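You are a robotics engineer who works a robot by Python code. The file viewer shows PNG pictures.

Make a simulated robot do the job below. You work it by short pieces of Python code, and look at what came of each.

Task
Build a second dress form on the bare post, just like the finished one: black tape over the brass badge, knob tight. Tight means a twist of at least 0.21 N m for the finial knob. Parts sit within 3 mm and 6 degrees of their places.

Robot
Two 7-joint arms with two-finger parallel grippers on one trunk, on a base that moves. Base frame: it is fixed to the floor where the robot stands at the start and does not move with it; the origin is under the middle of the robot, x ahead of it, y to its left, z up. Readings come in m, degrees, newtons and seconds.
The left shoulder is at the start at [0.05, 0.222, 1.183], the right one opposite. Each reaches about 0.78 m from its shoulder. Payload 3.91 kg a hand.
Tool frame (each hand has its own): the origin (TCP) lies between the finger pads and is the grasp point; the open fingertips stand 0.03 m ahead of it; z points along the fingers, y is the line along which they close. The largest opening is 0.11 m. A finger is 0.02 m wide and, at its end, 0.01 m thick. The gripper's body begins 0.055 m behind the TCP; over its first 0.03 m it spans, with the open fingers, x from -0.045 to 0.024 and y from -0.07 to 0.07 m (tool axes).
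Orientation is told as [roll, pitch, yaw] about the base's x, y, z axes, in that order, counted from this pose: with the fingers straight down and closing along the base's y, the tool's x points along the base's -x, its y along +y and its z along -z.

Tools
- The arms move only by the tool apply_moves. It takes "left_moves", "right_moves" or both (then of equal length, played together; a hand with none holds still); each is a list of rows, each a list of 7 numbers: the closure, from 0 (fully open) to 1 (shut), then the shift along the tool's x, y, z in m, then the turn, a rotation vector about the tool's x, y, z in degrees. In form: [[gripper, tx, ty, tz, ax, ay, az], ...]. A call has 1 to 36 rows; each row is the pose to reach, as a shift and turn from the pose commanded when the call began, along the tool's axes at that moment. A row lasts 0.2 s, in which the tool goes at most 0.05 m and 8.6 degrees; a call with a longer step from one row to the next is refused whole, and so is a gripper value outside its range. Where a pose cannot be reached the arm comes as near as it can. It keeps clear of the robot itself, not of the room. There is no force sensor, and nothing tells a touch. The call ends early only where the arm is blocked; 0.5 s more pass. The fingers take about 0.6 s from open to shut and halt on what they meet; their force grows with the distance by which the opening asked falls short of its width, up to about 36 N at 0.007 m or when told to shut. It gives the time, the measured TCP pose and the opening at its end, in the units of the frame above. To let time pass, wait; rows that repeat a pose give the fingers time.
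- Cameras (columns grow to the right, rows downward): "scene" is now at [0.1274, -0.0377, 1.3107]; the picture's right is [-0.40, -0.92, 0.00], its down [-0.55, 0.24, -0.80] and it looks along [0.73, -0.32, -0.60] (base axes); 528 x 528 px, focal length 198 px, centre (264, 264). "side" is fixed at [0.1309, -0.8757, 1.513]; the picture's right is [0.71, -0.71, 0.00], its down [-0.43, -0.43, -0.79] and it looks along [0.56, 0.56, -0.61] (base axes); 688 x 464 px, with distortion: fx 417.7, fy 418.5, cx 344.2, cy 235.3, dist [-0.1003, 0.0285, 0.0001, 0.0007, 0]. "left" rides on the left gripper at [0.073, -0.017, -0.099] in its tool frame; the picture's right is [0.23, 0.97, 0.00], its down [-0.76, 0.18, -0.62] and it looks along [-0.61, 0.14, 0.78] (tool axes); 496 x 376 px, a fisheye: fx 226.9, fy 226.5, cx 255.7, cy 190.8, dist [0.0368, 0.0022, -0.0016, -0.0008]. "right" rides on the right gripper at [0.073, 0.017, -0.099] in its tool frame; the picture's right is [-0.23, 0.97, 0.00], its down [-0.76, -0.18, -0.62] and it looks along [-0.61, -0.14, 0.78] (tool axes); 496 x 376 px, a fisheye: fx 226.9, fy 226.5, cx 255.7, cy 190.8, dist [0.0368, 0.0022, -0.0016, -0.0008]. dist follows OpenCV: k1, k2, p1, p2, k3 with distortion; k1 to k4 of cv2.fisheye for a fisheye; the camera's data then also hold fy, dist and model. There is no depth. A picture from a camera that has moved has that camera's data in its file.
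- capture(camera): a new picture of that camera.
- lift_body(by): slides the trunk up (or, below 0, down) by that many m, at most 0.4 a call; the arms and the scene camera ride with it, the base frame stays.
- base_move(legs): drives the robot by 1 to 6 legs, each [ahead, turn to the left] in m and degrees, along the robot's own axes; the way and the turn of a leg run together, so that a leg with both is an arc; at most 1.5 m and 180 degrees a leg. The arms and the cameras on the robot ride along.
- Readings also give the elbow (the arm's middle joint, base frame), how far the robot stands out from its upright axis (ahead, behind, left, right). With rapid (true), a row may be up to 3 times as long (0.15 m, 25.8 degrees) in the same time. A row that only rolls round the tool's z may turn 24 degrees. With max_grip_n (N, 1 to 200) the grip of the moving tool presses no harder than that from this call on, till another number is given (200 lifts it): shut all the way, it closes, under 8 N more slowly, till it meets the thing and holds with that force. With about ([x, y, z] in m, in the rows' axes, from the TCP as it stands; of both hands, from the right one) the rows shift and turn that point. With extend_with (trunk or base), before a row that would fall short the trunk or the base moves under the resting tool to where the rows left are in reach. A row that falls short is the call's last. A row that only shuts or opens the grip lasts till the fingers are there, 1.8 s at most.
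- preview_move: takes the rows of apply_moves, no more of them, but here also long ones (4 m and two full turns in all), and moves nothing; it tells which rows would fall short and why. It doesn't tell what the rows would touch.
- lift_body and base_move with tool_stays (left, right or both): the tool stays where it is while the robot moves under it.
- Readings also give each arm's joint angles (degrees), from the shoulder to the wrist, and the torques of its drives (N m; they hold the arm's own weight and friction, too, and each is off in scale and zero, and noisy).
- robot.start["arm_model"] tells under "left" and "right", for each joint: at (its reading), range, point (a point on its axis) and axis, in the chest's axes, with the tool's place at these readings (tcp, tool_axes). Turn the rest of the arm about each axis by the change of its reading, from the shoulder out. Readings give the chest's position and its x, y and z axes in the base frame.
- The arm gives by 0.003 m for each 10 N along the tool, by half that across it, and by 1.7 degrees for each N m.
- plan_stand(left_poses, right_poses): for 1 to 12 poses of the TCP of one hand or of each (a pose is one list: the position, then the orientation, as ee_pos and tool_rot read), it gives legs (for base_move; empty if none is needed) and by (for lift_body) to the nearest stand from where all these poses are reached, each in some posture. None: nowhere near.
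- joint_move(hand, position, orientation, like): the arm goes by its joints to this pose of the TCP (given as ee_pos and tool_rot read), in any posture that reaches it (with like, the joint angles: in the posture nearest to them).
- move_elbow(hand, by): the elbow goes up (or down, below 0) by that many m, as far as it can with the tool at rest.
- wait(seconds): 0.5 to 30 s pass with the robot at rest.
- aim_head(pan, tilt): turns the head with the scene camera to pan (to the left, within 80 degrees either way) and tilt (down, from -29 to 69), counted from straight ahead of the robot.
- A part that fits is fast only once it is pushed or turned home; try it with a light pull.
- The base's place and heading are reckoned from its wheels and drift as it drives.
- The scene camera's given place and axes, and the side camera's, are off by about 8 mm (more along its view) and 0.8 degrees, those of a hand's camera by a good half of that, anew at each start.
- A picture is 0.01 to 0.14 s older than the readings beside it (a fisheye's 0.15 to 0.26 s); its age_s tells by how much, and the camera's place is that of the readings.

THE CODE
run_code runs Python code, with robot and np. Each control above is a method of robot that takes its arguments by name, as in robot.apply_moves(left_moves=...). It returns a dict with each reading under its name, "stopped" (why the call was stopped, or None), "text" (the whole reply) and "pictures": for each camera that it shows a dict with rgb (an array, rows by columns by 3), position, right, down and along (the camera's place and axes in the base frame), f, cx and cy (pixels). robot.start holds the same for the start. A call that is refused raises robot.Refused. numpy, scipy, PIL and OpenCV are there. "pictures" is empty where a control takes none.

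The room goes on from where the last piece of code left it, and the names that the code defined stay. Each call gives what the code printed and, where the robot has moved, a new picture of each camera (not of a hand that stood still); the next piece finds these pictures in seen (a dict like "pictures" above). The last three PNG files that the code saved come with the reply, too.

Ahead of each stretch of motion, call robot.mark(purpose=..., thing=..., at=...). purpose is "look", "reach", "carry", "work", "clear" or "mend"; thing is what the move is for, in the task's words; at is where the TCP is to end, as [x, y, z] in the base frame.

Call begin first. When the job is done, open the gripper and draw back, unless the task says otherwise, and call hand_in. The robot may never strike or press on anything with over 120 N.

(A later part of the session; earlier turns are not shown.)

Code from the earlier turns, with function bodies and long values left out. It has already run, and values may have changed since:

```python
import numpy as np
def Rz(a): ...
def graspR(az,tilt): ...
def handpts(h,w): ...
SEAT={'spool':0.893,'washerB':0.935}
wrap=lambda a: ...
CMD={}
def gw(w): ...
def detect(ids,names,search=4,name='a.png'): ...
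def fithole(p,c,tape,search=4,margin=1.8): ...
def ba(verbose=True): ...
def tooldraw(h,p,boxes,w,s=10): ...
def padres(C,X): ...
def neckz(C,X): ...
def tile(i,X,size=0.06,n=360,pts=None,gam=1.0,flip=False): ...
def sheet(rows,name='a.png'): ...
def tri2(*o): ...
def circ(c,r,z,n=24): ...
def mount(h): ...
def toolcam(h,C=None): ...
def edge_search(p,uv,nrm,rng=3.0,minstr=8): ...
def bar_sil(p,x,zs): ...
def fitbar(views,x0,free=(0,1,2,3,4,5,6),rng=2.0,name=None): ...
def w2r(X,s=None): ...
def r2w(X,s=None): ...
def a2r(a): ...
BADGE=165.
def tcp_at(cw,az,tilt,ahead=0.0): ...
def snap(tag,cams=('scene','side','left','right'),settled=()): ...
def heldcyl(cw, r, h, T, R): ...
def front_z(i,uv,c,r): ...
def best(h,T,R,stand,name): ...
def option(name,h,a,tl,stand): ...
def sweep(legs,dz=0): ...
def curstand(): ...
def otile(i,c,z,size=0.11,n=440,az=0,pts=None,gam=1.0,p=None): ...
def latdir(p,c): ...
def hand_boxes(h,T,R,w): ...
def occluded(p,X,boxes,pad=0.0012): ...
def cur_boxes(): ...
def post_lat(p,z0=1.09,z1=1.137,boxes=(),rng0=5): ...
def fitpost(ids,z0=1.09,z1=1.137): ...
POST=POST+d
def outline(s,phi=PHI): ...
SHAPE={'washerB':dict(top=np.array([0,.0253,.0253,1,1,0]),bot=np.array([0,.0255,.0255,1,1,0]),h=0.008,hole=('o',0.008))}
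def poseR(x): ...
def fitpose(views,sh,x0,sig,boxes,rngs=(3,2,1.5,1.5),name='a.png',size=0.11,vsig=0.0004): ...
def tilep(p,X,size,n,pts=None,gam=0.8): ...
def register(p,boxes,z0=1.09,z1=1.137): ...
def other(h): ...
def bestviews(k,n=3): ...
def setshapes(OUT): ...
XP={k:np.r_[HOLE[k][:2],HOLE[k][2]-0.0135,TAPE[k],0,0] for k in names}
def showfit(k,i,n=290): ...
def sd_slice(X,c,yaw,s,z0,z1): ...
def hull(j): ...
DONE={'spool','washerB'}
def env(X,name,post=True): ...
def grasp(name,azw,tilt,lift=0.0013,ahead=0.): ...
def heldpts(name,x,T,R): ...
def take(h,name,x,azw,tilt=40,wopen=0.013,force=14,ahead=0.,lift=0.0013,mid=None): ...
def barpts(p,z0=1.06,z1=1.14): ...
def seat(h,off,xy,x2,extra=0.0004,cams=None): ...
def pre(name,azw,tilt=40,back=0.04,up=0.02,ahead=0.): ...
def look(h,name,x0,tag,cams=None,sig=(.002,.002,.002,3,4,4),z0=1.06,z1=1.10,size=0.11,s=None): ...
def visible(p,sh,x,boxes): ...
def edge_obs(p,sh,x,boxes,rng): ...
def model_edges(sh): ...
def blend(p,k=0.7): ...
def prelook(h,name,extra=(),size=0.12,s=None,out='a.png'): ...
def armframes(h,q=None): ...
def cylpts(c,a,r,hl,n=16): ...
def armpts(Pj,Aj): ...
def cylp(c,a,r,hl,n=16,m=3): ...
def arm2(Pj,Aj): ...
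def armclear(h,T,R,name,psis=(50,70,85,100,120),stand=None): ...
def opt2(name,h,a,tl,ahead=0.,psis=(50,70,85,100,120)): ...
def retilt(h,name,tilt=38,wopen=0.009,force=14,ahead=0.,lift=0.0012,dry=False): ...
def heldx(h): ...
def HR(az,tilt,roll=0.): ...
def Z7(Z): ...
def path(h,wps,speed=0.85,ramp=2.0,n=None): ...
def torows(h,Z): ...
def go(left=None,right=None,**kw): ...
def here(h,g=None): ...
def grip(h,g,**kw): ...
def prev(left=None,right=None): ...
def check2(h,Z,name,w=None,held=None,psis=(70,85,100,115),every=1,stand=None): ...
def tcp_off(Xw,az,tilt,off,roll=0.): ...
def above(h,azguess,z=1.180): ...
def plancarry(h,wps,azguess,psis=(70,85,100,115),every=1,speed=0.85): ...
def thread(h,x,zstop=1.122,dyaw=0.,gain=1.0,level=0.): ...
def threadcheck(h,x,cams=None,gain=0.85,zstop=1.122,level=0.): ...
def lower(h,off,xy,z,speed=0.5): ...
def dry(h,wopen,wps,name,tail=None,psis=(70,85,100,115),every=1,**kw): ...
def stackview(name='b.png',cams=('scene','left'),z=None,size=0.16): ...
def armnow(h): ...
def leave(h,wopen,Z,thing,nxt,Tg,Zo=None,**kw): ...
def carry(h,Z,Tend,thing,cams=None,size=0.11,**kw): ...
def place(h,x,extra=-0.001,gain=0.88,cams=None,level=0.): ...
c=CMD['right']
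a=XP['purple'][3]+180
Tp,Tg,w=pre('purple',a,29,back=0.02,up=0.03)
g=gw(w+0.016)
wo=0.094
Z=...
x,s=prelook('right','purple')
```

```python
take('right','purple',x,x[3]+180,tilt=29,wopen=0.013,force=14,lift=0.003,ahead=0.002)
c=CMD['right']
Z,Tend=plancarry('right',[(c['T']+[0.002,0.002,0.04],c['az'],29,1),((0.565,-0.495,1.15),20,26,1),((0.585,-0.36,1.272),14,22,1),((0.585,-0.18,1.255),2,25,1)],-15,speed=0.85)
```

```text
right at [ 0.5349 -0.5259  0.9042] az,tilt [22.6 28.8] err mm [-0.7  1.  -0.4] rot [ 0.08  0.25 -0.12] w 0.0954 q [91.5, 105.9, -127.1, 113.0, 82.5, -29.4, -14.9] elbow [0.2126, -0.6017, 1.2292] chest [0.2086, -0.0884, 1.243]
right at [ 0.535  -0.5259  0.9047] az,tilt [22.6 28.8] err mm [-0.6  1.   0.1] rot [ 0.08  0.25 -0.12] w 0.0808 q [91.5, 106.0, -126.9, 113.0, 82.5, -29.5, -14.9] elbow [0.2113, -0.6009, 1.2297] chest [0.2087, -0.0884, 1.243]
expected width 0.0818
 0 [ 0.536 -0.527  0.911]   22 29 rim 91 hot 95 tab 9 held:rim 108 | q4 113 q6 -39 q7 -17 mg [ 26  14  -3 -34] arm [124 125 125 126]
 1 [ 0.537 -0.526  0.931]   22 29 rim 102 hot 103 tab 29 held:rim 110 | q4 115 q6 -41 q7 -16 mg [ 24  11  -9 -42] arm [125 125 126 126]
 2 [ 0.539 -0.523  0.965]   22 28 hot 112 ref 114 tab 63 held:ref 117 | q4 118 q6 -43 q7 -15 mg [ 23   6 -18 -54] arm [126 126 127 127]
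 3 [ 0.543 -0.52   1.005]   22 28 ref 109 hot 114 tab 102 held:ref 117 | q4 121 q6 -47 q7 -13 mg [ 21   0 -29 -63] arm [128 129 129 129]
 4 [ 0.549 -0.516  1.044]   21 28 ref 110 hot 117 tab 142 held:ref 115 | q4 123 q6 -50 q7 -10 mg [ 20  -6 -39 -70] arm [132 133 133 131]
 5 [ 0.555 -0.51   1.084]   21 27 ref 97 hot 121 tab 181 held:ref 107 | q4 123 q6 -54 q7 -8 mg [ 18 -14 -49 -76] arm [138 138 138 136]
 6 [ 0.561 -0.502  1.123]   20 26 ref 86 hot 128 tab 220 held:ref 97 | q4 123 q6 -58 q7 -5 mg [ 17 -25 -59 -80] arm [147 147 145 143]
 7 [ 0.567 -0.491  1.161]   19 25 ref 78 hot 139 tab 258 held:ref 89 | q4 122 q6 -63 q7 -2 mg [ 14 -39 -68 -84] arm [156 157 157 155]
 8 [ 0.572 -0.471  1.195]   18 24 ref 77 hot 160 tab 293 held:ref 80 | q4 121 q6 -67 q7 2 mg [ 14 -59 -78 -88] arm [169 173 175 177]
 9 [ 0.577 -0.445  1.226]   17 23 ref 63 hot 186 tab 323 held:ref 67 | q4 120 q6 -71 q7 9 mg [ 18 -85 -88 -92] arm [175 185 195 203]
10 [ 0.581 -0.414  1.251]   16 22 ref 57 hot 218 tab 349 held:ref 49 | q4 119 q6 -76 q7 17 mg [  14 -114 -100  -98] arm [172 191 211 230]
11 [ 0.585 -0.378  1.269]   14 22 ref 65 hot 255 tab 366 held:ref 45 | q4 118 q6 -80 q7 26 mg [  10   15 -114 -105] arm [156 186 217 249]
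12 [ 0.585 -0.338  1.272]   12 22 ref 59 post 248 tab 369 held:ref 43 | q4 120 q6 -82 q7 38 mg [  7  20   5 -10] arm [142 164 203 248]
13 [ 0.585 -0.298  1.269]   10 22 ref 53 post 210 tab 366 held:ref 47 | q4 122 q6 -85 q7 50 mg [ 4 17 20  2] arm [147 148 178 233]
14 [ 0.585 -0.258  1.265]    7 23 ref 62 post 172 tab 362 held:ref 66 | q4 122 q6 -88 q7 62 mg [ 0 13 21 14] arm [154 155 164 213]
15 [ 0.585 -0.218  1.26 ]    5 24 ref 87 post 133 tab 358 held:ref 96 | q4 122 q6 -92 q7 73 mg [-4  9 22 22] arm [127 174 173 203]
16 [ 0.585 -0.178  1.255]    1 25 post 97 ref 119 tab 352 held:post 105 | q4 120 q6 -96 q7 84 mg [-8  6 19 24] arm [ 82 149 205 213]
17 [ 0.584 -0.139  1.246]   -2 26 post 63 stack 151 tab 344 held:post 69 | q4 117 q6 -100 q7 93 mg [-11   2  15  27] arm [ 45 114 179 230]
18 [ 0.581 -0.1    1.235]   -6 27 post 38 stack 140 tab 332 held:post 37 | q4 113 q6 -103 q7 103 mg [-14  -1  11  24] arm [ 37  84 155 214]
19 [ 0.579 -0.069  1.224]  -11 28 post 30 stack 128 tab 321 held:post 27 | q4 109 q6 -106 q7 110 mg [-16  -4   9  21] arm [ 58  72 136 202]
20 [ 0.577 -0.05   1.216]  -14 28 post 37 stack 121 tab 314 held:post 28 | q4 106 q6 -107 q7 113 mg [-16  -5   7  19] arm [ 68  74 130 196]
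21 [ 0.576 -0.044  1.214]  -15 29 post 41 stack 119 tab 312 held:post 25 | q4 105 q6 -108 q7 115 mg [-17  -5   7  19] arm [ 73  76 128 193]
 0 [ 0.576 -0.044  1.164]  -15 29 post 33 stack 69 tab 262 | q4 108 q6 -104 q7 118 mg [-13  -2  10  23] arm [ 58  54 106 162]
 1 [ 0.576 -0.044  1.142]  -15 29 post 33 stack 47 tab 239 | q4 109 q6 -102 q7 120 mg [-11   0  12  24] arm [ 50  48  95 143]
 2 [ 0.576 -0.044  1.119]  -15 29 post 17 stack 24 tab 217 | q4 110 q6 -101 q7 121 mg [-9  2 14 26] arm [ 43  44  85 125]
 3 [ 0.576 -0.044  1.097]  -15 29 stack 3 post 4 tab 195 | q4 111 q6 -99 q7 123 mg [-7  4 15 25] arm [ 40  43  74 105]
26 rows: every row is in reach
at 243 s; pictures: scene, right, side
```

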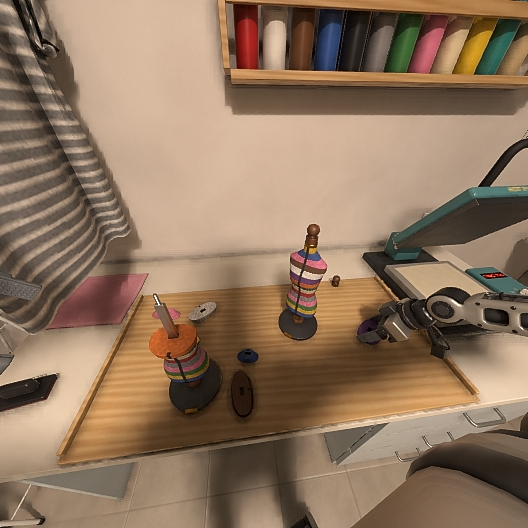

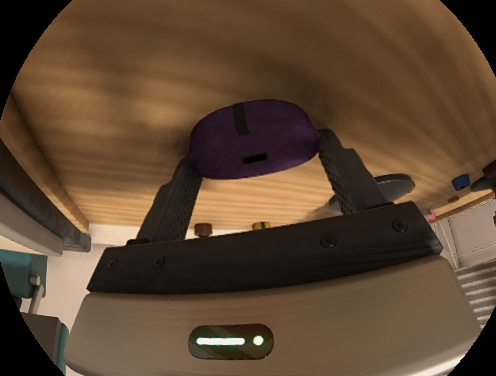

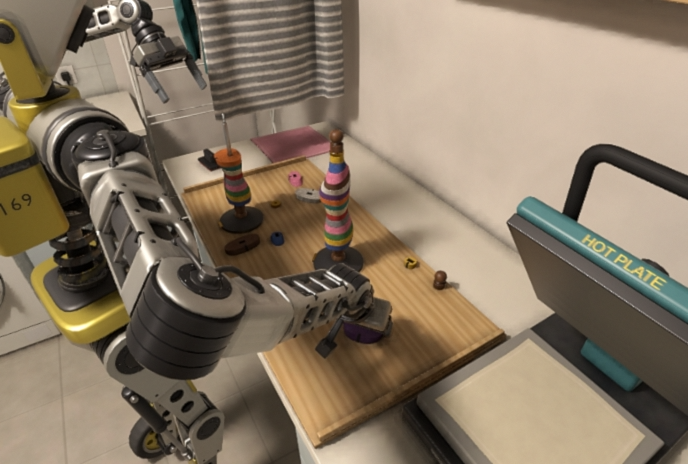

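```python
x=carry('right',Z,Tend,'purple slice'); print(x,((x[:2]-POST)*1000).round(1))
```

```text
right at [ 0.576  -0.0433  1.2129] az,tilt [-15.3  28.7] err mm [-0.2  0.6 -1. ] rot [ 0.16  0.27 -0.18] w 0.0808 q [119.1, 5.2, -88.0, 104.9, 93.2, -99.8, 115.2] elbow [0.5266, -0.3037, 1.3848] chest [0.2082, -0.0884, 1.2384]
right #174 TCP by camera data - cmd mm [ 0.6 -0.5 -2.5] [ 0.05  0.18 -0.09]
left #176 TCP by camera data - cmd mm [ 1.3 -0.2  0.3] [ 0.15 -0.18 -0.4 ]
  #174 right post off by 0.6 mm (dir 66), width +0.6
  #175 scene post off by -0.6 mm (dir 106), width +0.7
  #176 left post off by -1.1 mm (dir 13), width +1.9
fit-x0: mm [-1.7 -0.2 -1.4] deg [0.3 0.5 0.5] sd [0.3 0.2 0.4] [0.3 0.2 0.3] [(174, 91, 0.31), (175, 84, 0.31), (176, 43, 0.31)]
[  0.5827  -0.0476   1.1786 165.3319   0.4651   0.4503] [-0.2 -0.7]
at 248 s; pictures: scene, right, side, a.png
```

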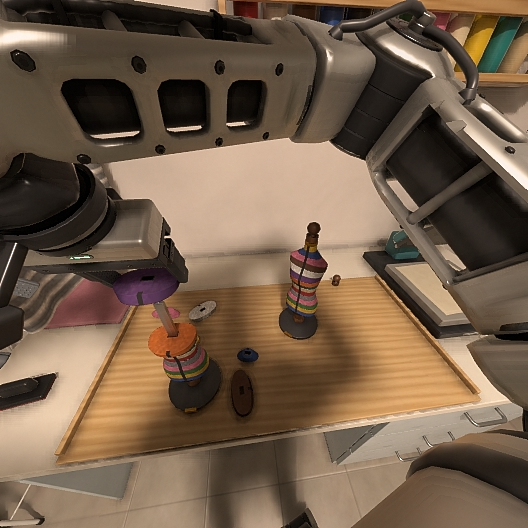

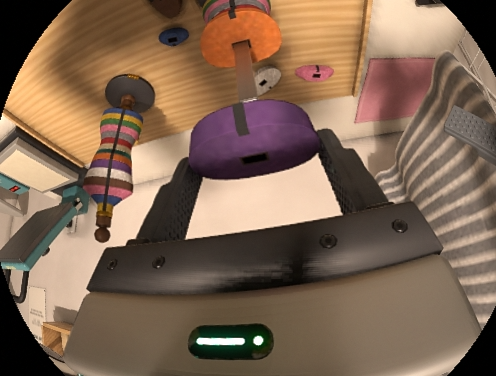

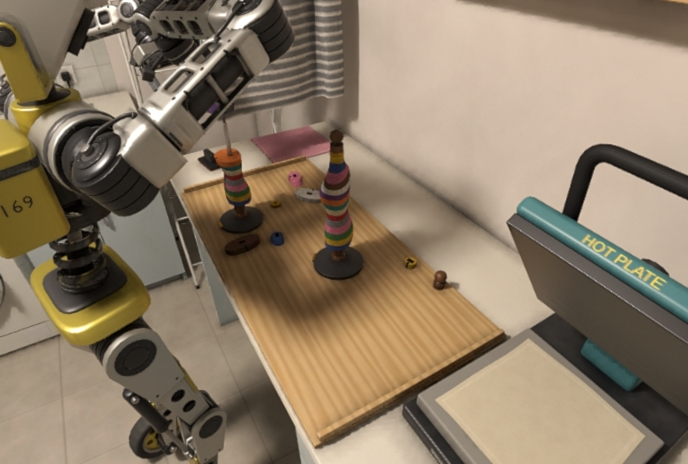

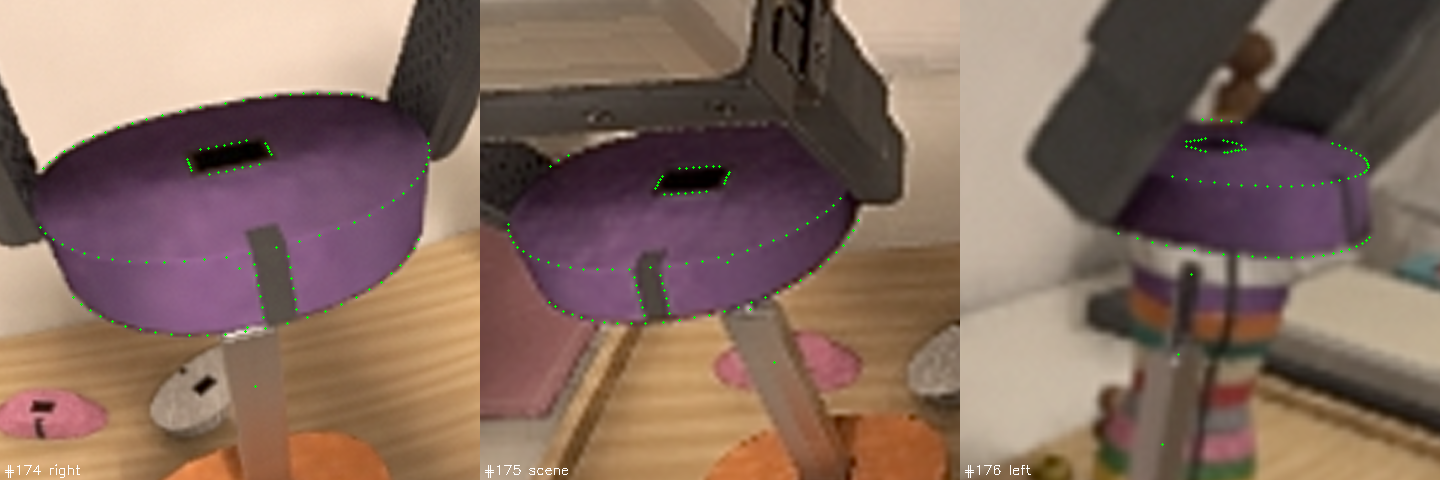

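```python
x[:2]=POST+[-0.0003,-0.0007]
def look(h,name,x0,tag,cams=None,sig=(.002,.002,.002,3,4,4),z0=1.075,z1=1.10,size=0.11,s=None):
    s=s or snap(name+' '+tag,cams or (h,'scene',other(h)),settled=(other(h),)); bx=cur_boxes(); views=[register(p,bx,z0,z1) for p in s.values()]
    x0=np.array(x0,float)
    p=s[h]; dv=(p['Tc']-CMD[h]['T']); n3=latdir(views[0],x0); dv=dv-n3*(dv@n3)
    views[0]['position']=views[0]['position']-0.7*dv
    return fitpose(views,SHAPE[name],x0,sig,bx,rngs=(4,3,2,1.5,1.5),size=size)
off,xy,x2=place('right',x,extra=-0.0003)
```

```text
right at [ 0.5746 -0.0433  1.1569] az,tilt [-15.2  28.7] err mm [-1.8 -0.  -0.4] rot [0.08 0.29 0.08] w 0.0808 q [114.8, 4.3, -93.8, 108.9, 88.0, -95.1, 120.0] elbow [0.5365, -0.3013, 1.3632] chest [0.2082, -0.0883, 1.238]
right #177 TCP by camera data - cmd mm [-0.1 -0.9 -0.9] [-0.    0.17  0.17]
left #179 TCP by camera data - cmd mm [ 1.3 -0.   0.3] [ 0.13 -0.18 -0.39]
  #177 right post off by -0.5 mm (dir 66), width +1.2
  #178 scene not registered (np.float64(0.0015395512348084742), array([-0.2865,  0.9581,  0.    ]), np.float64(-0.0026499047784470232))
  #179 left post off by -0.8 mm (dir 13), width +1.0
fit-x0: mm [ 0.3 -0.   0.9] deg [-0.   0.2  0.2] sd [0.3 0.3 0.4] [0.3 0.3 0.4] [(177, 82, 0.19), (178, 52, 0.16), (179, 34, 0.38)]
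in [  0.5832  -0.0469   1.1229 164.954    0.1877   0.191 ] [ 0.3 -0. ]
right at [ 0.5757 -0.0433  1.0977] az,tilt [-15.2  28.8] err mm [-0.6 -0.   0.4] rot [0.05 0.19 0.08] w 0.0808 q [109.4, 2.7, -100.5, 111.2, 81.0, -90.7, 125.0] elbow [0.5507, -0.2937, 1.3357] chest [0.2076, -0.0887, 1.24]
right #180 TCP by camera data - cmd mm [-0.7 -0.   0.9] [-0.04  0.12  0.23]
fit-x0: mm [-0.9  0.4  1.3] deg [ 0.5 -0.4 -1.1] sd [0.7 0.5 0.6] [0.3 0.3 0.6] [(180, 74, 0.19), (181, 41, 0.2)]
seat [  0.582   -0.0465   1.0636 165.4924  -0.3606  -1.1459]
{'wrist': {'post': 106, 'ref': 329}, 'fore': {'post': 107, 'ref': 157}, 'elbow': {'post': 240, 'ref': 125}, 'upper': {'post': 247, 'ref': 141}}
at 251 s; pictures: scene, right, side, b.png, a.png
```

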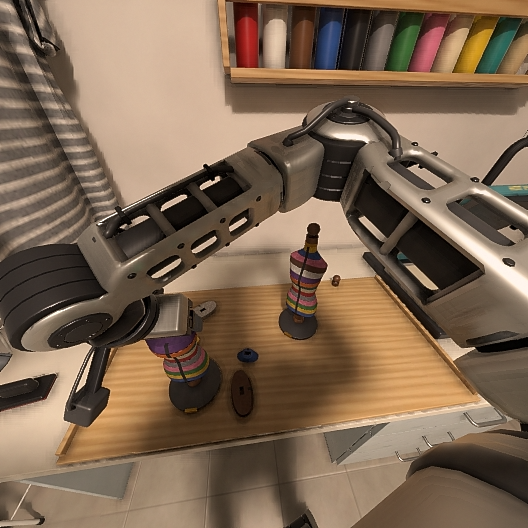

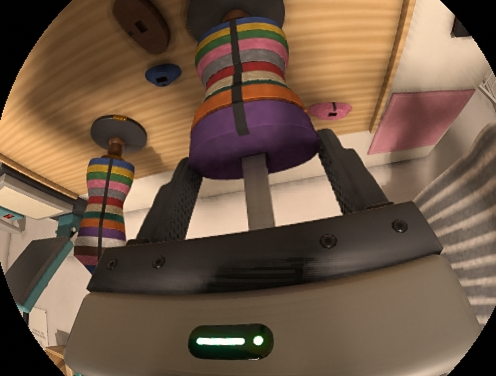

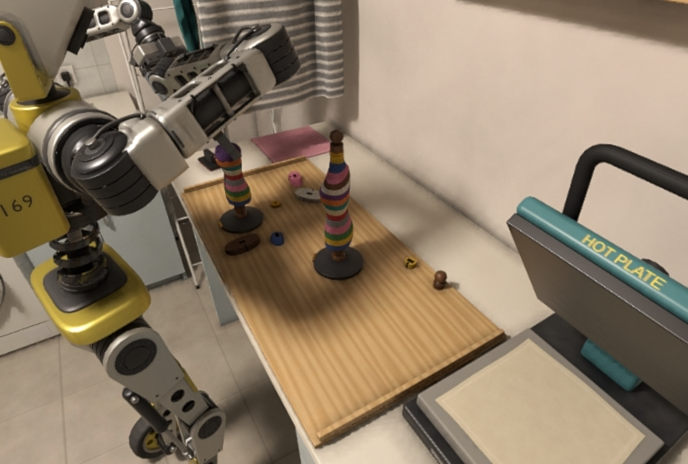

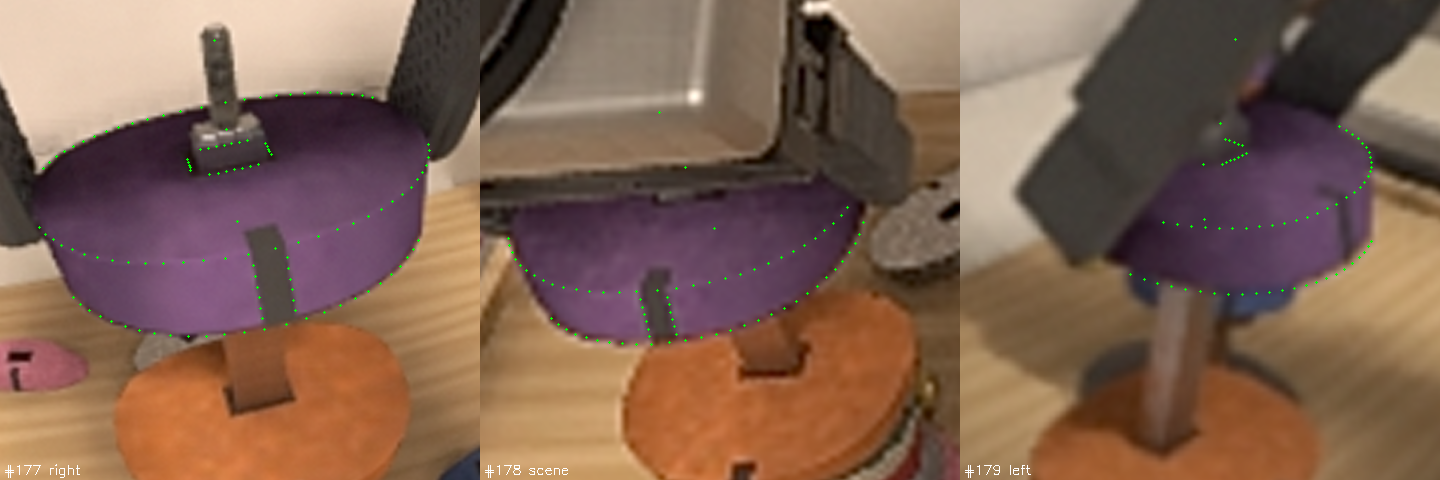

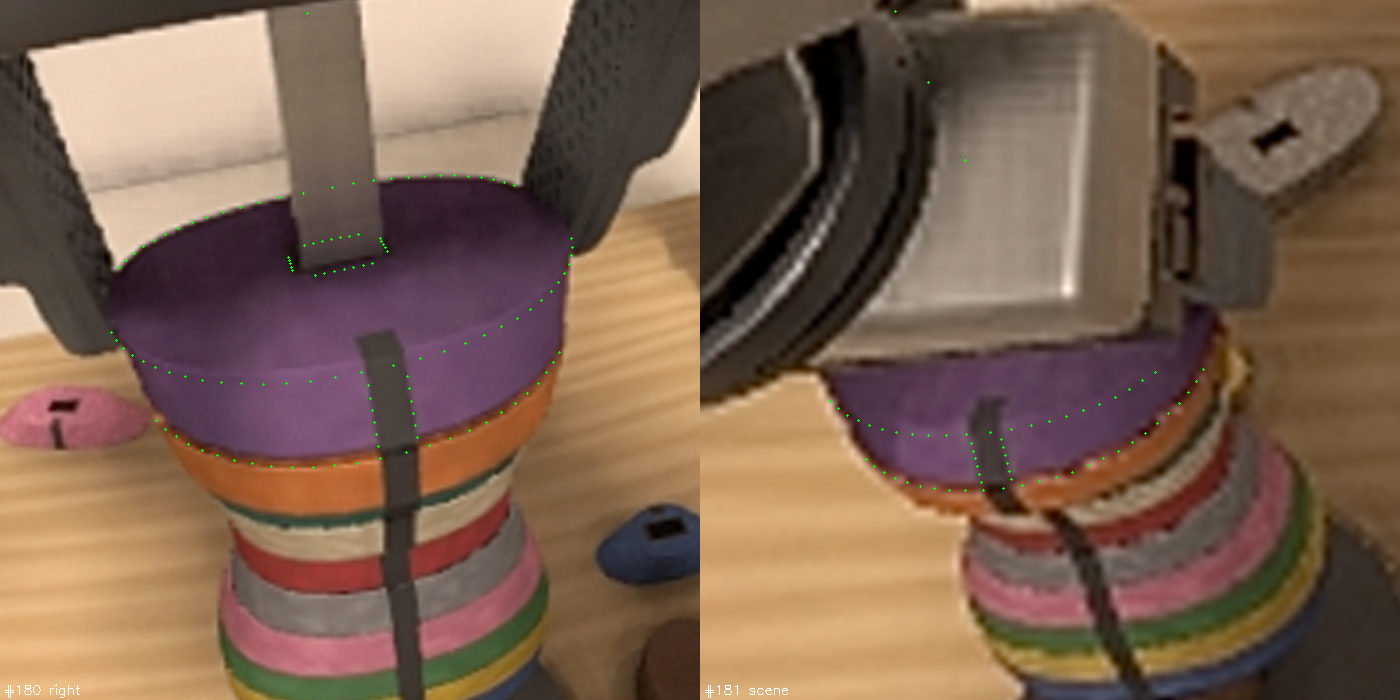

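```python
DONE.add('purple')
def opt2(name,h,a,tl,ahead=0.,psis=(70,85,100,115),lift=0.0013,stand=None):
    T,w,_=grasp(name,a,tl,lift=lift,ahead=ahead); R=graspR(a2r(a),tl); off=R.T@(w2r(XP[name][:3])-T); b=wrap(a+BADGE-XP[name][3]); Rb=graspR(a2r(b),tl)
    print('=====',name,h,a,'>',round(b),'tilt',tl,'w',round(w,4))
    for tag,Tt,Rt,ww in (('pick',T,R,w+0.013),('above',tcp_off([*POST,1.18],a2r(b),tl,off),Rb,w),('seat',tcp_off([*POST,SEAT[name]],a2r(b),tl,off),Rb,w+0.013)):
        X=np.vstack(handpts(h,ww))@Rt.T+Tt; d={k:v.min() for k,v in env(r2w(X),name).items()}; ks=sorted(d,key=d.get)[:3]
        print(tag,Tt.round(3),'hand',[(k,int(d[k]*1000)) for k in ks]); print(armclear(h,Tt,Rt,name,psis,stand=stand))
for h,a,t in (('right',21,25),('right',21,0),('left',21,25),('left',21,0),('left',-159,0)):
    opt2('white',h,a,t,lift=0.006 if t==0 else 0.004,psis=(85,100,120))
```

```text
===== white right 21 > 165 tilt 25 w 0.0883
pick [ 0.781 -0.093  0.906] hand [('pinkS', 22), ('stack', 38), ('washerS', 51)]
  psi85 mg37 fore/ref 0 q=[71, 14, -92, 69, 57, -59, 45]
  psi100 mg35 fore/ref 4 q=[80, 13, -106, 69, 67, -51, 50]
  psi120 mg22 fore/ref 13 q=[90, 8, -125, 69, 80, -40, 54]
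above [ 0.589 -0.047  1.215] hand [('post', 45), ('stack', 106), ('towel', 174)]
  psi85 mg8 elbow/ref 75 q=[101, 8, -77, 75, 123, -107, -87]
  psi100 mg15 elbow/ref 126 q=[110, 9, -91, 75, 134, -100, -92]
  psi120 mg15 fore/ref 182 q=[122, 7, -108, 75, 149, -92, -102]
seat [ 0.589 -0.047  1.111] hand [('post', 6), ('stack', 10), ('pbase', 139)]
  psi85 mg17 elbow/ref 28 q=[91, 11, -83, 82, 115, -98, -89]
  psi100 mg25 elbow/ref 68 q=[101, 11, -96, 82, 126, -89, -94]
  psi120 mg22 wrist/post 113 q=[113, 8, -114, 82, 142, -79, -103]
===== white right 21 > 165 tilt 0 w 0.0883
pick [ 0.785 -0.091  0.907] hand [('pinkS', 30), ('washerS', 48), ('stack', 74)]
  psi85 mg15 fore/ref 70 q=[75, -8, -90, 25, 82, -77, 15]
  psi100 mg14 fore/ref 77 q=[78, -8, -105, 25, 97, -74, 15]
  psi120 mg13 elbow/ref 81 q=[82, -10, -123, 25, 117, -70, 13]
above [ 0.585 -0.046  1.216] hand [('post', 46), ('stack', 109), ('towel', 174)]
  psi85 mg6 elbow/ref 82 q=[102, 7, -73, 89, 103, -109, -77]
  psi100 mg16 elbow/ref 139 q=[113, 9, -85, 89, 112, -98, -81]
  psi120 mg28 wrist/towel 203 q=[127, 8, -102, 89, 126, -86, -87]
seat [ 0.585 -0.046  1.112] hand [('post', 1), ('stack', 10), ('pbase', 141)]
  psi85 mg15 elbow/ref 32 q=[92, 10, -81, 97, 93, -99, -76]
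  psi100 mg26 elbow/ref 85 q=[103, 11, -93, 97, 103, -88, -77]
  psi120 mg30 wrist/post 107 q=[118, 8, -109, 97, 117, -74, -82]
===== white left 21 > 165 tilt 25 w 0.0883
pick [ 0.781 -0.093  0.906] hand [('pinkS', 22), ('washerS', 51), ('stack', 67)]
  psi85 mg17 fore/stack 0 q=[72, -6, -95, 50, 53, -72, 83]
  psi100 mg16 fore/stack 6 q=[78, -7, -108, 50, 65, -67, 87]
  psi120 mg12 fore/post 8 q=[86, -10, -125, 50, 82, -59, 90]
above [ 0.589 -0.047  1.215] hand [('post', 45), ('stack', 106), ('towel', 174)]
  psi85 mg-5 fore/towel 50 q=[101, 10, -77, 76, 120, -121, -119]
  psi100 mg1 fore/towel 59 q=[110, 10, -91, 76, 129, -113, -125]
  psi120 mg10 fore/towel 80 q=[122, 8, -109, 76, 142, -105, -135]
seat [ 0.589 -0.047  1.111] hand [('post', 6), ('stack', 10), ('pbase', 139)]
  psi85 mg3 fore/towel 43 q=[91, 12, -83, 83, 111, -111, -121]
  psi100 mg12 fore/towel 47 q=[101, 12, -96, 83, 121, -102, -126]
  psi120 mg23 fore/towel 64 q=[114, 9, -114, 83, 135, -92, -134]
===== white left 21 > 165 tilt 0 w 0.0883
pick [ 0.785 -0.091  0.907] hand [('pinkS', 30), ('washerS', 48), ('pbase', 111)]
UNREACH
above [ 0.585 -0.046  1.216] hand [('post', 46), ('stack', 109), ('towel', 174)]
  psi85 mg6 fore/towel 72 q=[103, 18, -73, 97, 105, -109, -113]
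  psi100 mg17 fore/towel 86 q=[114, 20, -87, 97, 114, -98, -117]
  psi120 mg30 fore/towel 112 q=[130, 18, -106, 97, 127, -85, -125]
seat [ 0.585 -0.046  1.112] hand [('post', 1), ('stack', 10), ('pbase', 141)]
  psi85 mg15 fore/towel 67 q=[92, 21, -80, 105, 95, -99, -112]
  psi100 mg27 fore/towel 74 q=[105, 21, -94, 105, 103, -87, -114]
  psi120 mg34 fore/towel 94 q=[121, 18, -112, 105, 116, -72, -119]
===== white left -159 > -15 tilt 0 w 0.0883
pick [ 0.785 -0.091  0.907] hand [('pinkS', 30), ('washerS', 48), ('pbase', 111)]
UNREACH
above [ 0.585 -0.046  1.216] hand [('post', 46), ('stack', 109), ('towel', 174)]
  psi85 mg6 fore/towel 72 q=[103, 18, -73, 97, 105, -109, 67]
  psi100 mg17 fore/towel 86 q=[114, 20, -87, 97, 114, -98, 63]
  psi120 mg30 fore/towel 112 q=[130, 18, -106, 97, 127, -85, 55]
seat [ 0.585 -0.046  1.112] hand [('post', 1), ('stack', 10), ('pbase', 141)]
  psi85 mg15 fore/towel 67 q=[92, 21, -80, 105, 95, -99, 68]
  psi100 mg27 fore/towel 74 q=[105, 21, -94, 105, 103, -87, 66]
  psi120 mg34 fore/towel 94 q=[121, 18, -112, 105, 116, -72, 61]
at 251 s; pictures: none, as the robot has not moved
```

```python
c=CMD['right']; a=XP['white'][3]; Tg,w,_=grasp('white',a,0,lift=0.006); Tp=Tg+[-0.004,0,0.05]; g=gw(w+0.016); print(Tp,Tg,w)
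wo=0.098
Z=dry('right',wo,[(c['T']+[-0.005,0.0013,0.045],c['az'],29,gw(wo)),(c['T']+[0.003,-0.002,0.115],c['az']+2,24,gw(wo)),((0.68,-0.07,1.21),2,8,g),((0.755,-0.087,1.08),15,2,g),(Tp,a2r(a),0,g)],'white',tail=[np.r_[Tg,a2r(a),0,g]],speed=0.85)
```

```text
[ 0.7806 -0.0912  0.9567] [ 0.7846 -0.0912  0.9067] 0.0883476537856733
 0 [ 0.575 -0.043  1.105]  -15 29 post 7 stack 7 tab 203 | q4 110 q6 -100 q7 122 mg [-8  3 14 25] arm [ 42  45  77 113]
 1 [ 0.572 -0.042  1.128]  -15 29 stack 21 post 27 tab 226 | q4 110 q6 -102 q7 121 mg [-11   1  13  25] arm [ 48  48  88 135]
 2 [ 0.572 -0.042  1.167]  -15 28 post 41 stack 59 tab 265 | q4 108 q6 -104 q7 118 mg [-13  -2  10  22] arm [ 61  57 107 167]
 3 [ 0.577 -0.044  1.206]  -13 25 post 47 stack 97 tab 303 | q4 104 q6 -105 q7 112 mg [-14  -2   9  21] arm [ 67  72 126 192]
 4 [ 0.597 -0.05   1.212]  -10 19 post 49 stack 104 tab 309 | q4 99 q6 -101 q7 102 mg [-9  2 14 25] arm [ 60  73 133 195]
 5 [ 0.627 -0.058  1.212]   -5 14 post 59 stack 106 tab 309 | q4 92 q6 -97 q7 90 mg [-4  7 18 28] arm [ 48  76 137 192]
 6 [ 0.661 -0.065  1.211]   -1 10 post 77 stack 113 tab 308 | q4 83 q6 -95 q7 76 mg [-1  9 19 29] arm [ 45  80 136 184]
 7 [ 0.695 -0.073  1.203]    4  6 post 99 stack 121 tab 301 | q4 73 q6 -95 q7 61 mg [ 2 11 20 28] arm [ 47  79 129 172]
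 8 [ 0.718 -0.079  1.173]    8  4 post 100 stack 112 tab 271 | q4 68 q6 -93 q7 53 mg [ 5 13 22 30] arm [ 43  64 110 151]
 9 [ 0.735 -0.083  1.138]   11  3 post 83 stack 108 tab 236 | q4 64 q6 -90 q7 47 mg [ 8 16 25 29] arm [ 43  47  88 128]
10 [ 0.748 -0.086  1.101]   13  2 post 74 stack 113 tab 199 | q4 60 q6 -87 q7 41 mg [12 20 27 28] arm [ 37  36  67 105]
11 [ 0.76  -0.088  1.064]   16  1 post 68 stack 101 tab 162 | q4 55 q6 -85 q7 36 mg [16 23 28 26] arm [38 34 49 83]
12 [ 0.77  -0.09   1.026]   18  0 post 76 stack 87 tab 125 | q4 50 q6 -82 q7 30 mg [20 26 26 24] arm [42 36 40 64]
13 [ 0.777 -0.091  0.988]   19  0 stack 73 pinkS 82 tab 87 | q4 43 q6 -80 q7 25 mg [23 24 23 21] arm [45 45 45 52]
14 [ 0.78  -0.091  0.964]   20  0 pinkS 61 stack 69 tab 63 | q4 39 q6 -78 q7 22 mg [21 22 21 20] arm [53 52 52 53]
15 [ 0.781 -0.091  0.957]   21  0 pinkS 54 washerS 67 tab 56 | q4 38 q6 -77 q7 21 mg [21 21 21 19] arm [55 54 54 55]
16 [ 0.785 -0.091  0.907]   21  0 pinkS 30 washerS 48 tab 6 | q4 24 q6 -73 q7 14 mg [15 15 15 14] arm [69 71 78 83]
17 rows: every row is in reach
at 251 s; pictures: scene, side
```

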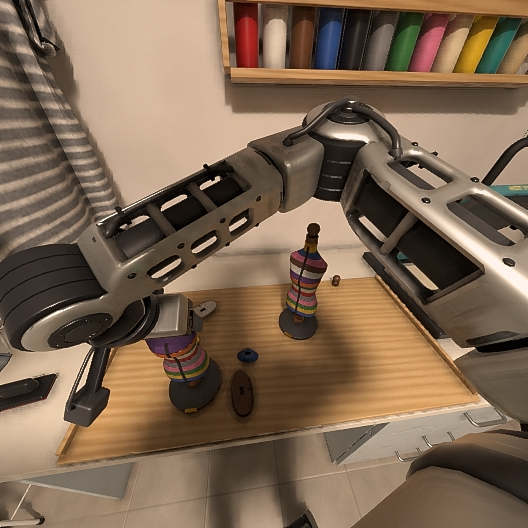

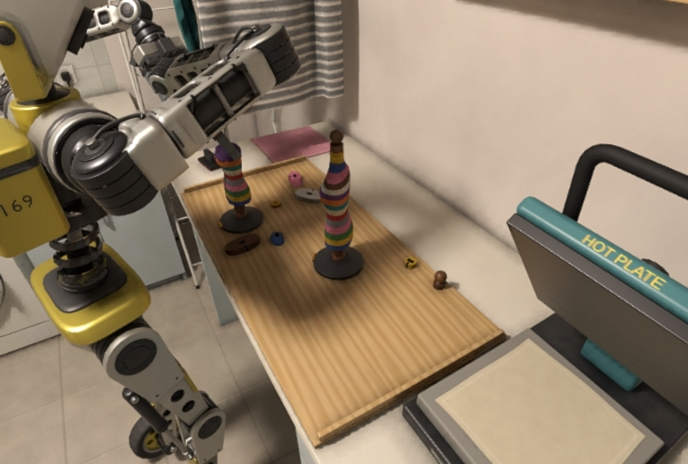

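```python
leave('right',wo,Z,'purple slice','white slice',Tg)
x,s=prelook('right','white',size=0.13); print(x,XP['white']); armnow('right')
stackview(size=0.2);
```

```text
right at [ 0.5757 -0.0433  1.0977] az,tilt [-15.2  28.8] err mm [-0.6 -0.   0.4] rot [0.05 0.19 0.08] w 0.0974 q [109.4, 2.7, -100.5, 111.2, 80.9, -90.7, 125.0] elbow [0.5507, -0.2937, 1.3357] chest [0.2075, -0.0887, 1.2401]
right at [ 0.7789 -0.0909  0.9543] az,tilt [21.2 -0.2] err mm [-1.7  0.3 -2.4] rot [-0.07  0.19  0.17] w 0.1047 q [81.1, -1.7, -94.8, 38.4, 88.1, -80.4, 21.6] elbow [0.5575, -0.268, 1.1947] chest [0.2079, -0.0886, 1.2427]
right #182 TCP by camera data - cmd mm [-0.5  0.4 -2.2] [-0.11  0.13  0.27]
fit-x0: mm [-0.2  0.2  0.2] deg [ 0.7 -0.  -0. ] sd [0.7 0.7 0.3] [0.3 0.2 0.2] [(182, 108, 0.17)]
[ 0.783  -0.0916  0.8709 21.7366 -0.0232 -0.0444] [ 0.7831 -0.0918  0.8707 20.9889  0.      0.    ]
{'wrist': {'post': 146, 'ref': 213}, 'fore': {'post': 123, 'ref': 53}, 'elbow': {'post': 176, 'ref': 60}, 'upper': {'post': 196, 'ref': 105}}
left #184 TCP by camera data - cmd mm [ 1.2 -0.   0.2] [ 0.13 -0.18 -0.38]
at 256 s; pictures: scene, right, side, a.png, b.png
```

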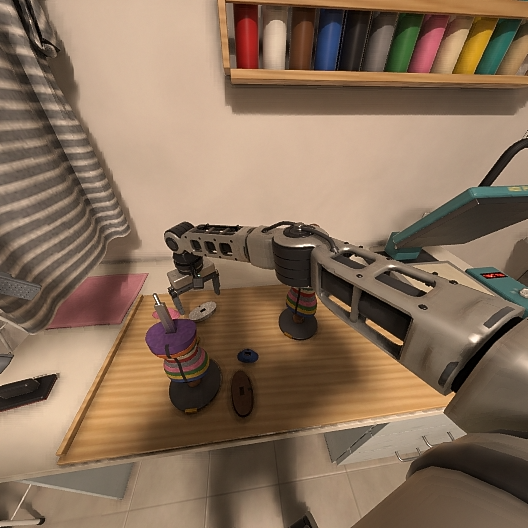

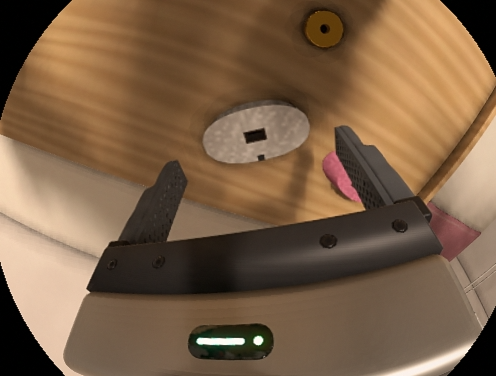

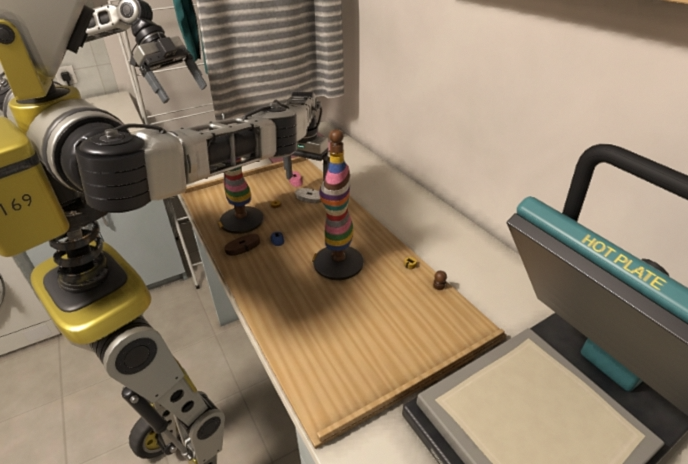

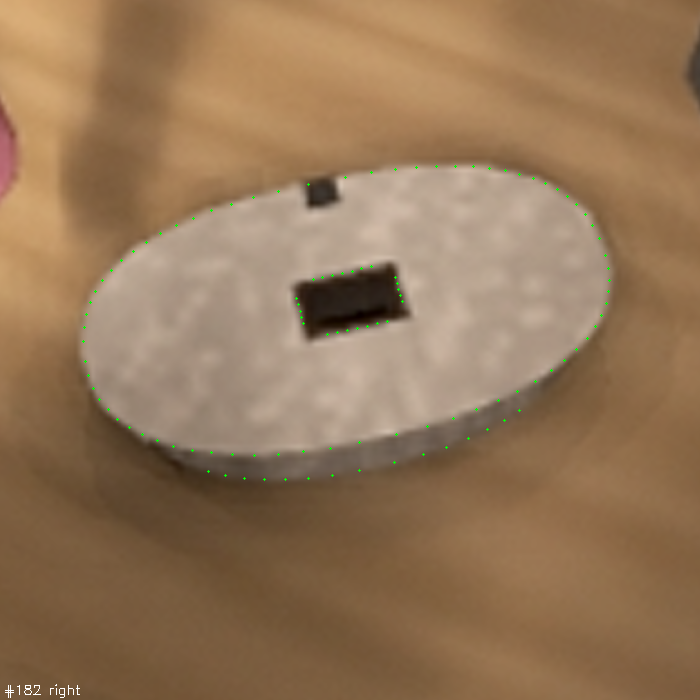

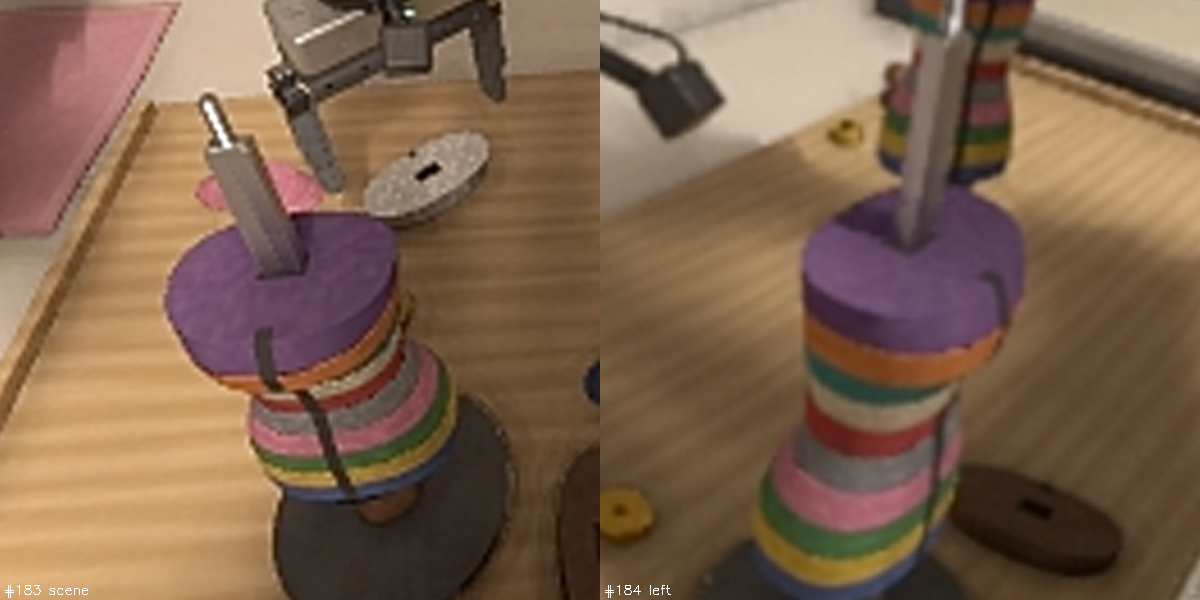

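```python
take('right','white',x,x[3],tilt=0,wopen=0.013,force=14,lift=0.007,mid=np.array([0,0,0.016]))
c=CMD['right']
Z,Tend=plancarry('right',[(c['T']+[-0.002,0.0,0.04],c['az']+2,0,1),((0.755,-0.085,1.09),62,0,1),((0.68,-0.068,1.21),115,0,1)],165,speed=0.9)
```

```text
right at [ 0.7827 -0.0903  0.9064] az,tilt [21.8 -0.1] err mm [-1.7  0.8 -1.3] rot [-0.04  0.09  0.02] w 0.1029 q [75.6, -7.0, -94.7, 26.7, 86.1, -76.1, 15.2] elbow [0.5464, -0.2403, 1.1673] chest [0.208, -0.0885, 1.2427]
right at [ 0.7827 -0.0901  0.9065] az,tilt [21.8 -0.1] err mm [-1.7  1.  -1.2] rot [-0.04  0.09  0.02] w 0.0883 q [75.6, -7.0, -94.7, 26.8, 86.1, -76.1, 15.2] elbow [0.5464, -0.2403, 1.1673] chest [0.208, -0.0885, 1.2427]
expected width 0.0883
 0 [ 0.784 -0.091  0.915]   22  0 pinkS 32 washerS 49 tab 14 held:pinkS 32 | q4 27 q6 -74 q7 15 mg [16 16 16 15] arm [65 69 74 77]
 1 [ 0.783 -0.091  0.937]   23  0 pinkS 41 washerS 55 tab 36 held:pinkS 36 | q4 33 q6 -75 q7 16 mg [18 19 19 17] arm [59 62 64 65]
 2 [ 0.78  -0.091  0.973]   26  0 pinkS 71 washerS 77 tab 72 held:pinkS 62 | q4 40 q6 -78 q7 16 mg [21 22 22 20] arm [51 51 51 53]
 3 [ 0.775 -0.09   1.008]   34  0 stack 96 post 103 tab 107 held:pinkS 94 | q4 45 q6 -81 q7 11 mg [22 24 24 22] arm [45 43 44 58]
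 4 [ 0.77  -0.089  1.034]   41  0 stack 103 post 113 tab 132 held:pinkS 119 | q4 48 q6 -84 q7 6 mg [19 25 25 23] arm [45 39 45 69]
 5 [ 0.765 -0.087  1.055]   49  0 stack 101 post 116 tab 154 held:stack 120 | q4 50 q6 -85 q7 0 mg [16 23 26 24] arm [44 40 49 80]
 6 [ 0.76  -0.086  1.076]   56  0 stack 96 post 110 tab 174 held:stack 112 | q4 53 q6 -87 q7 -5 mg [14 21 27 25] arm [44 41 56 91]
 7 [ 0.753 -0.085  1.096]   64  0 stack 88 post 105 tab 195 held:stack 104 | q4 55 q6 -89 q7 -11 mg [12 19 26 26] arm [ 45  42  66 103]
 8 [ 0.745 -0.083  1.119]   71  0 stack 85 post 100 tab 218 held:stack 96 | q4 57 q6 -91 q7 -17 mg [ 9 16 24 26] arm [ 50  46  78 116]
 9 [ 0.735 -0.081  1.141]   79  0 stack 82 post 91 tab 240 held:stack 92 | q4 59 q6 -93 q7 -23 mg [ 7 14 22 27] arm [ 50  54  91 130]
10 [ 0.725 -0.078  1.162]   86  0 post 80 stack 84 tab 261 held:stack 91 | q4 61 q6 -95 q7 -29 mg [ 4 12 20 27] arm [ 50  63 103 143]
11 [ 0.713 -0.076  1.181]   94  0 post 70 stack 90 tab 280 held:post 85 | q4 62 q6 -96 q7 -34 mg [ 2 10 18 25] arm [ 52  72 114 155]
12 [ 0.702 -0.073  1.196]  101  0 post 64 stack 98 tab 295 held:post 75 | q4 64 q6 -98 q7 -40 mg [ 1  9 17 24] arm [ 55  79 123 164]
13 [ 0.689 -0.07   1.206]  109  0 post 57 stack 104 tab 305 held:post 64 | q4 67 q6 -98 q7 -45 mg [-1  8 16 24] arm [ 57  83 129 172]
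14 [ 0.677 -0.067  1.21 ]  116  0 post 52 stack 106 tab 309 held:post 53 | q4 70 q6 -99 q7 -50 mg [-1  7 16 24] arm [ 56  84 133 176]
15 [ 0.665 -0.065  1.212]  124  0 post 49 stack 107 tab 311 held:post 42 | q4 73 q6 -99 q7 -55 mg [-2  7 16 24] arm [ 55  84 135 180]
16 [ 0.652 -0.062  1.214]  131  0 post 46 stack 107 tab 313 held:post 31 | q4 76 q6 -98 q7 -60 mg [-2  7 16 25] arm [ 54  84 137 183]
17 [ 0.638 -0.058  1.215]  139  0 post 43 stack 108 tab 314 held:post 20 | q4 79 q6 -98 q7 -64 mg [-3  7 16 25] arm [ 53  84 138 186]
18 [ 0.623 -0.055  1.216]  146  0 post 42 stack 109 tab 315 held:post 13 | q4 82 q6 -98 q7 -69 mg [-3  7 16 25] arm [ 53  84 140 190]
19 [ 0.609 -0.052  1.217]  154  0 post 43 stack 109 tab 315 held:post 15 | q4 85 q6 -98 q7 -74 mg [-4  7 16 26] arm [ 54  84 141 192]
20 [ 0.596 -0.049  1.217]  160  0 post 45 stack 109 tab 316 held:post 23 | q4 87 q6 -98 q7 -77 mg [-4  7 17 26] arm [ 54  84 141 195]
21 [ 0.588 -0.047  1.217]  164  0 post 46 stack 110 tab 316 held:post 28 | q4 88 q6 -98 q7 -79 mg [-4  7 17 26] arm [ 55  83 142 196]
22 [ 0.585 -0.046  1.217]  165  0 post 46 stack 110 tab 316 held:post 26 | q4 89 q6 -98 q7 -80 mg [-4  7 17 26] arm [ 55  83 142 197]
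 0 [ 0.585 -0.046  1.167]  165  0 post 36 stack 60 tab 266 | q4 94 q6 -93 q7 -78 mg [ 0 11 22 32] arm [ 45  57 117 162]
 1 [ 0.585 -0.046  1.149]  165  0 post 36 stack 42 tab 248 | q4 95 q6 -91 q7 -78 mg [ 1 13 24 32] arm [ 40  48 108 144]
 2 [ 0.585 -0.046  1.132]  165  0 post 21 stack 24 tab 230 | q4 96 q6 -89 q7 -77 mg [ 3 14 25 32] arm [ 35  40  98 127]
 3 [ 0.585 -0.046  1.114]  165  0 post 3 stack 7 tab 213 | q4 97 q6 -87 q7 -77 mg [ 4 16 27 32] arm [ 33  33  88 109]
27 rows: every row is in reach
at 259 s; pictures: scene, right, side
```

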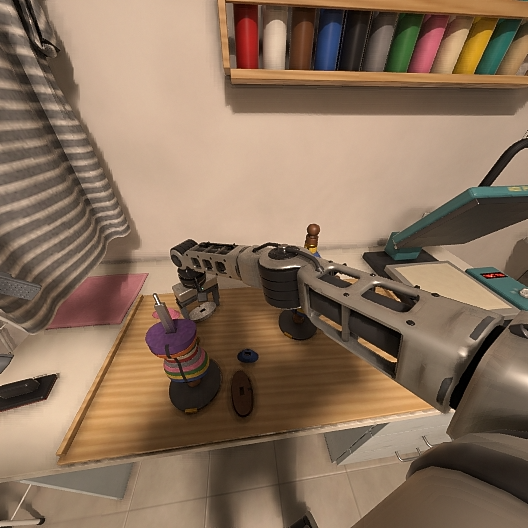

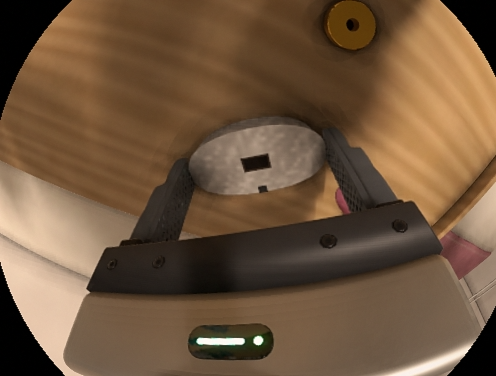

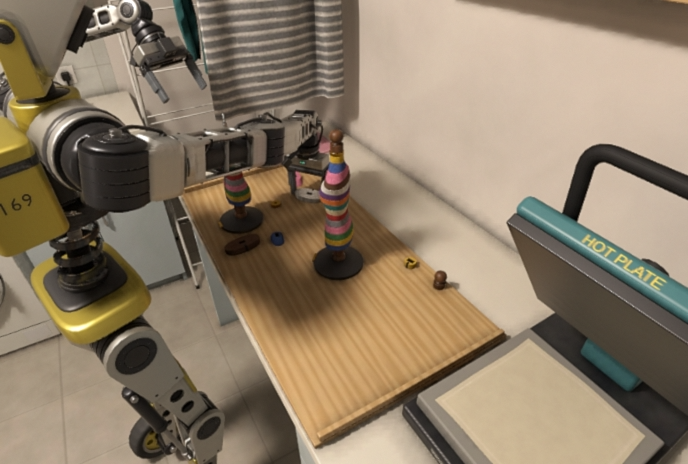

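```python
snap('white gripped',('right',))
x=carry('right',Z,Tend,'white slice',size=0.12); print(x,((x[:2]-POST)*1000).round(1))
```

```text
right #185 TCP by camera data - cmd mm [-0.8  1.5 -1.5] [-0.07  0.02 -0.03]
right at [ 0.5841 -0.046   1.2162] az,tilt [165.2   0. ] err mm [-1.3  0.4 -0.8] rot [ 0.    0.   -0.14] w 0.0883 q [109.8, 9.0, -81.4, 89.5, 109.9, -101.2, -79.1] elbow [0.5479, -0.3235, 1.3444] chest [0.2095, -0.0882, 1.2404]
right #186 TCP by camera data - cmd mm [ 0.2  0.1 -0.6] [ 0.18 -0.01 -0.17]
left #188 TCP by camera data - cmd mm [1.3 0.1 0.2] [ 0.13 -0.17 -0.39]
  #186 right post off by -0.8 mm (dir -117), width +0.0
  #187 scene post off by -0.1 mm (dir 106), width +0.8
  #188 left not registered (np.float64(-0.000877126881341594), array([0.9743, 0.2253, 0.    ]), np.float64(0.0022543006233633504))
fit-x0: mm [-2.1  0.   0.3] deg [-0.   0.6  1.5] sd [0.3 0.2 0.4] [0.3 0.2 0.4] [(186, 92, 0.31), (187, 110, 0.3), (188, 49, 0.22)]
[  0.5823  -0.0474   1.1803 164.9802   0.609    1.4902] [-0.6 -0.5]
at 264 s; pictures: scene, right, side, a.png
```

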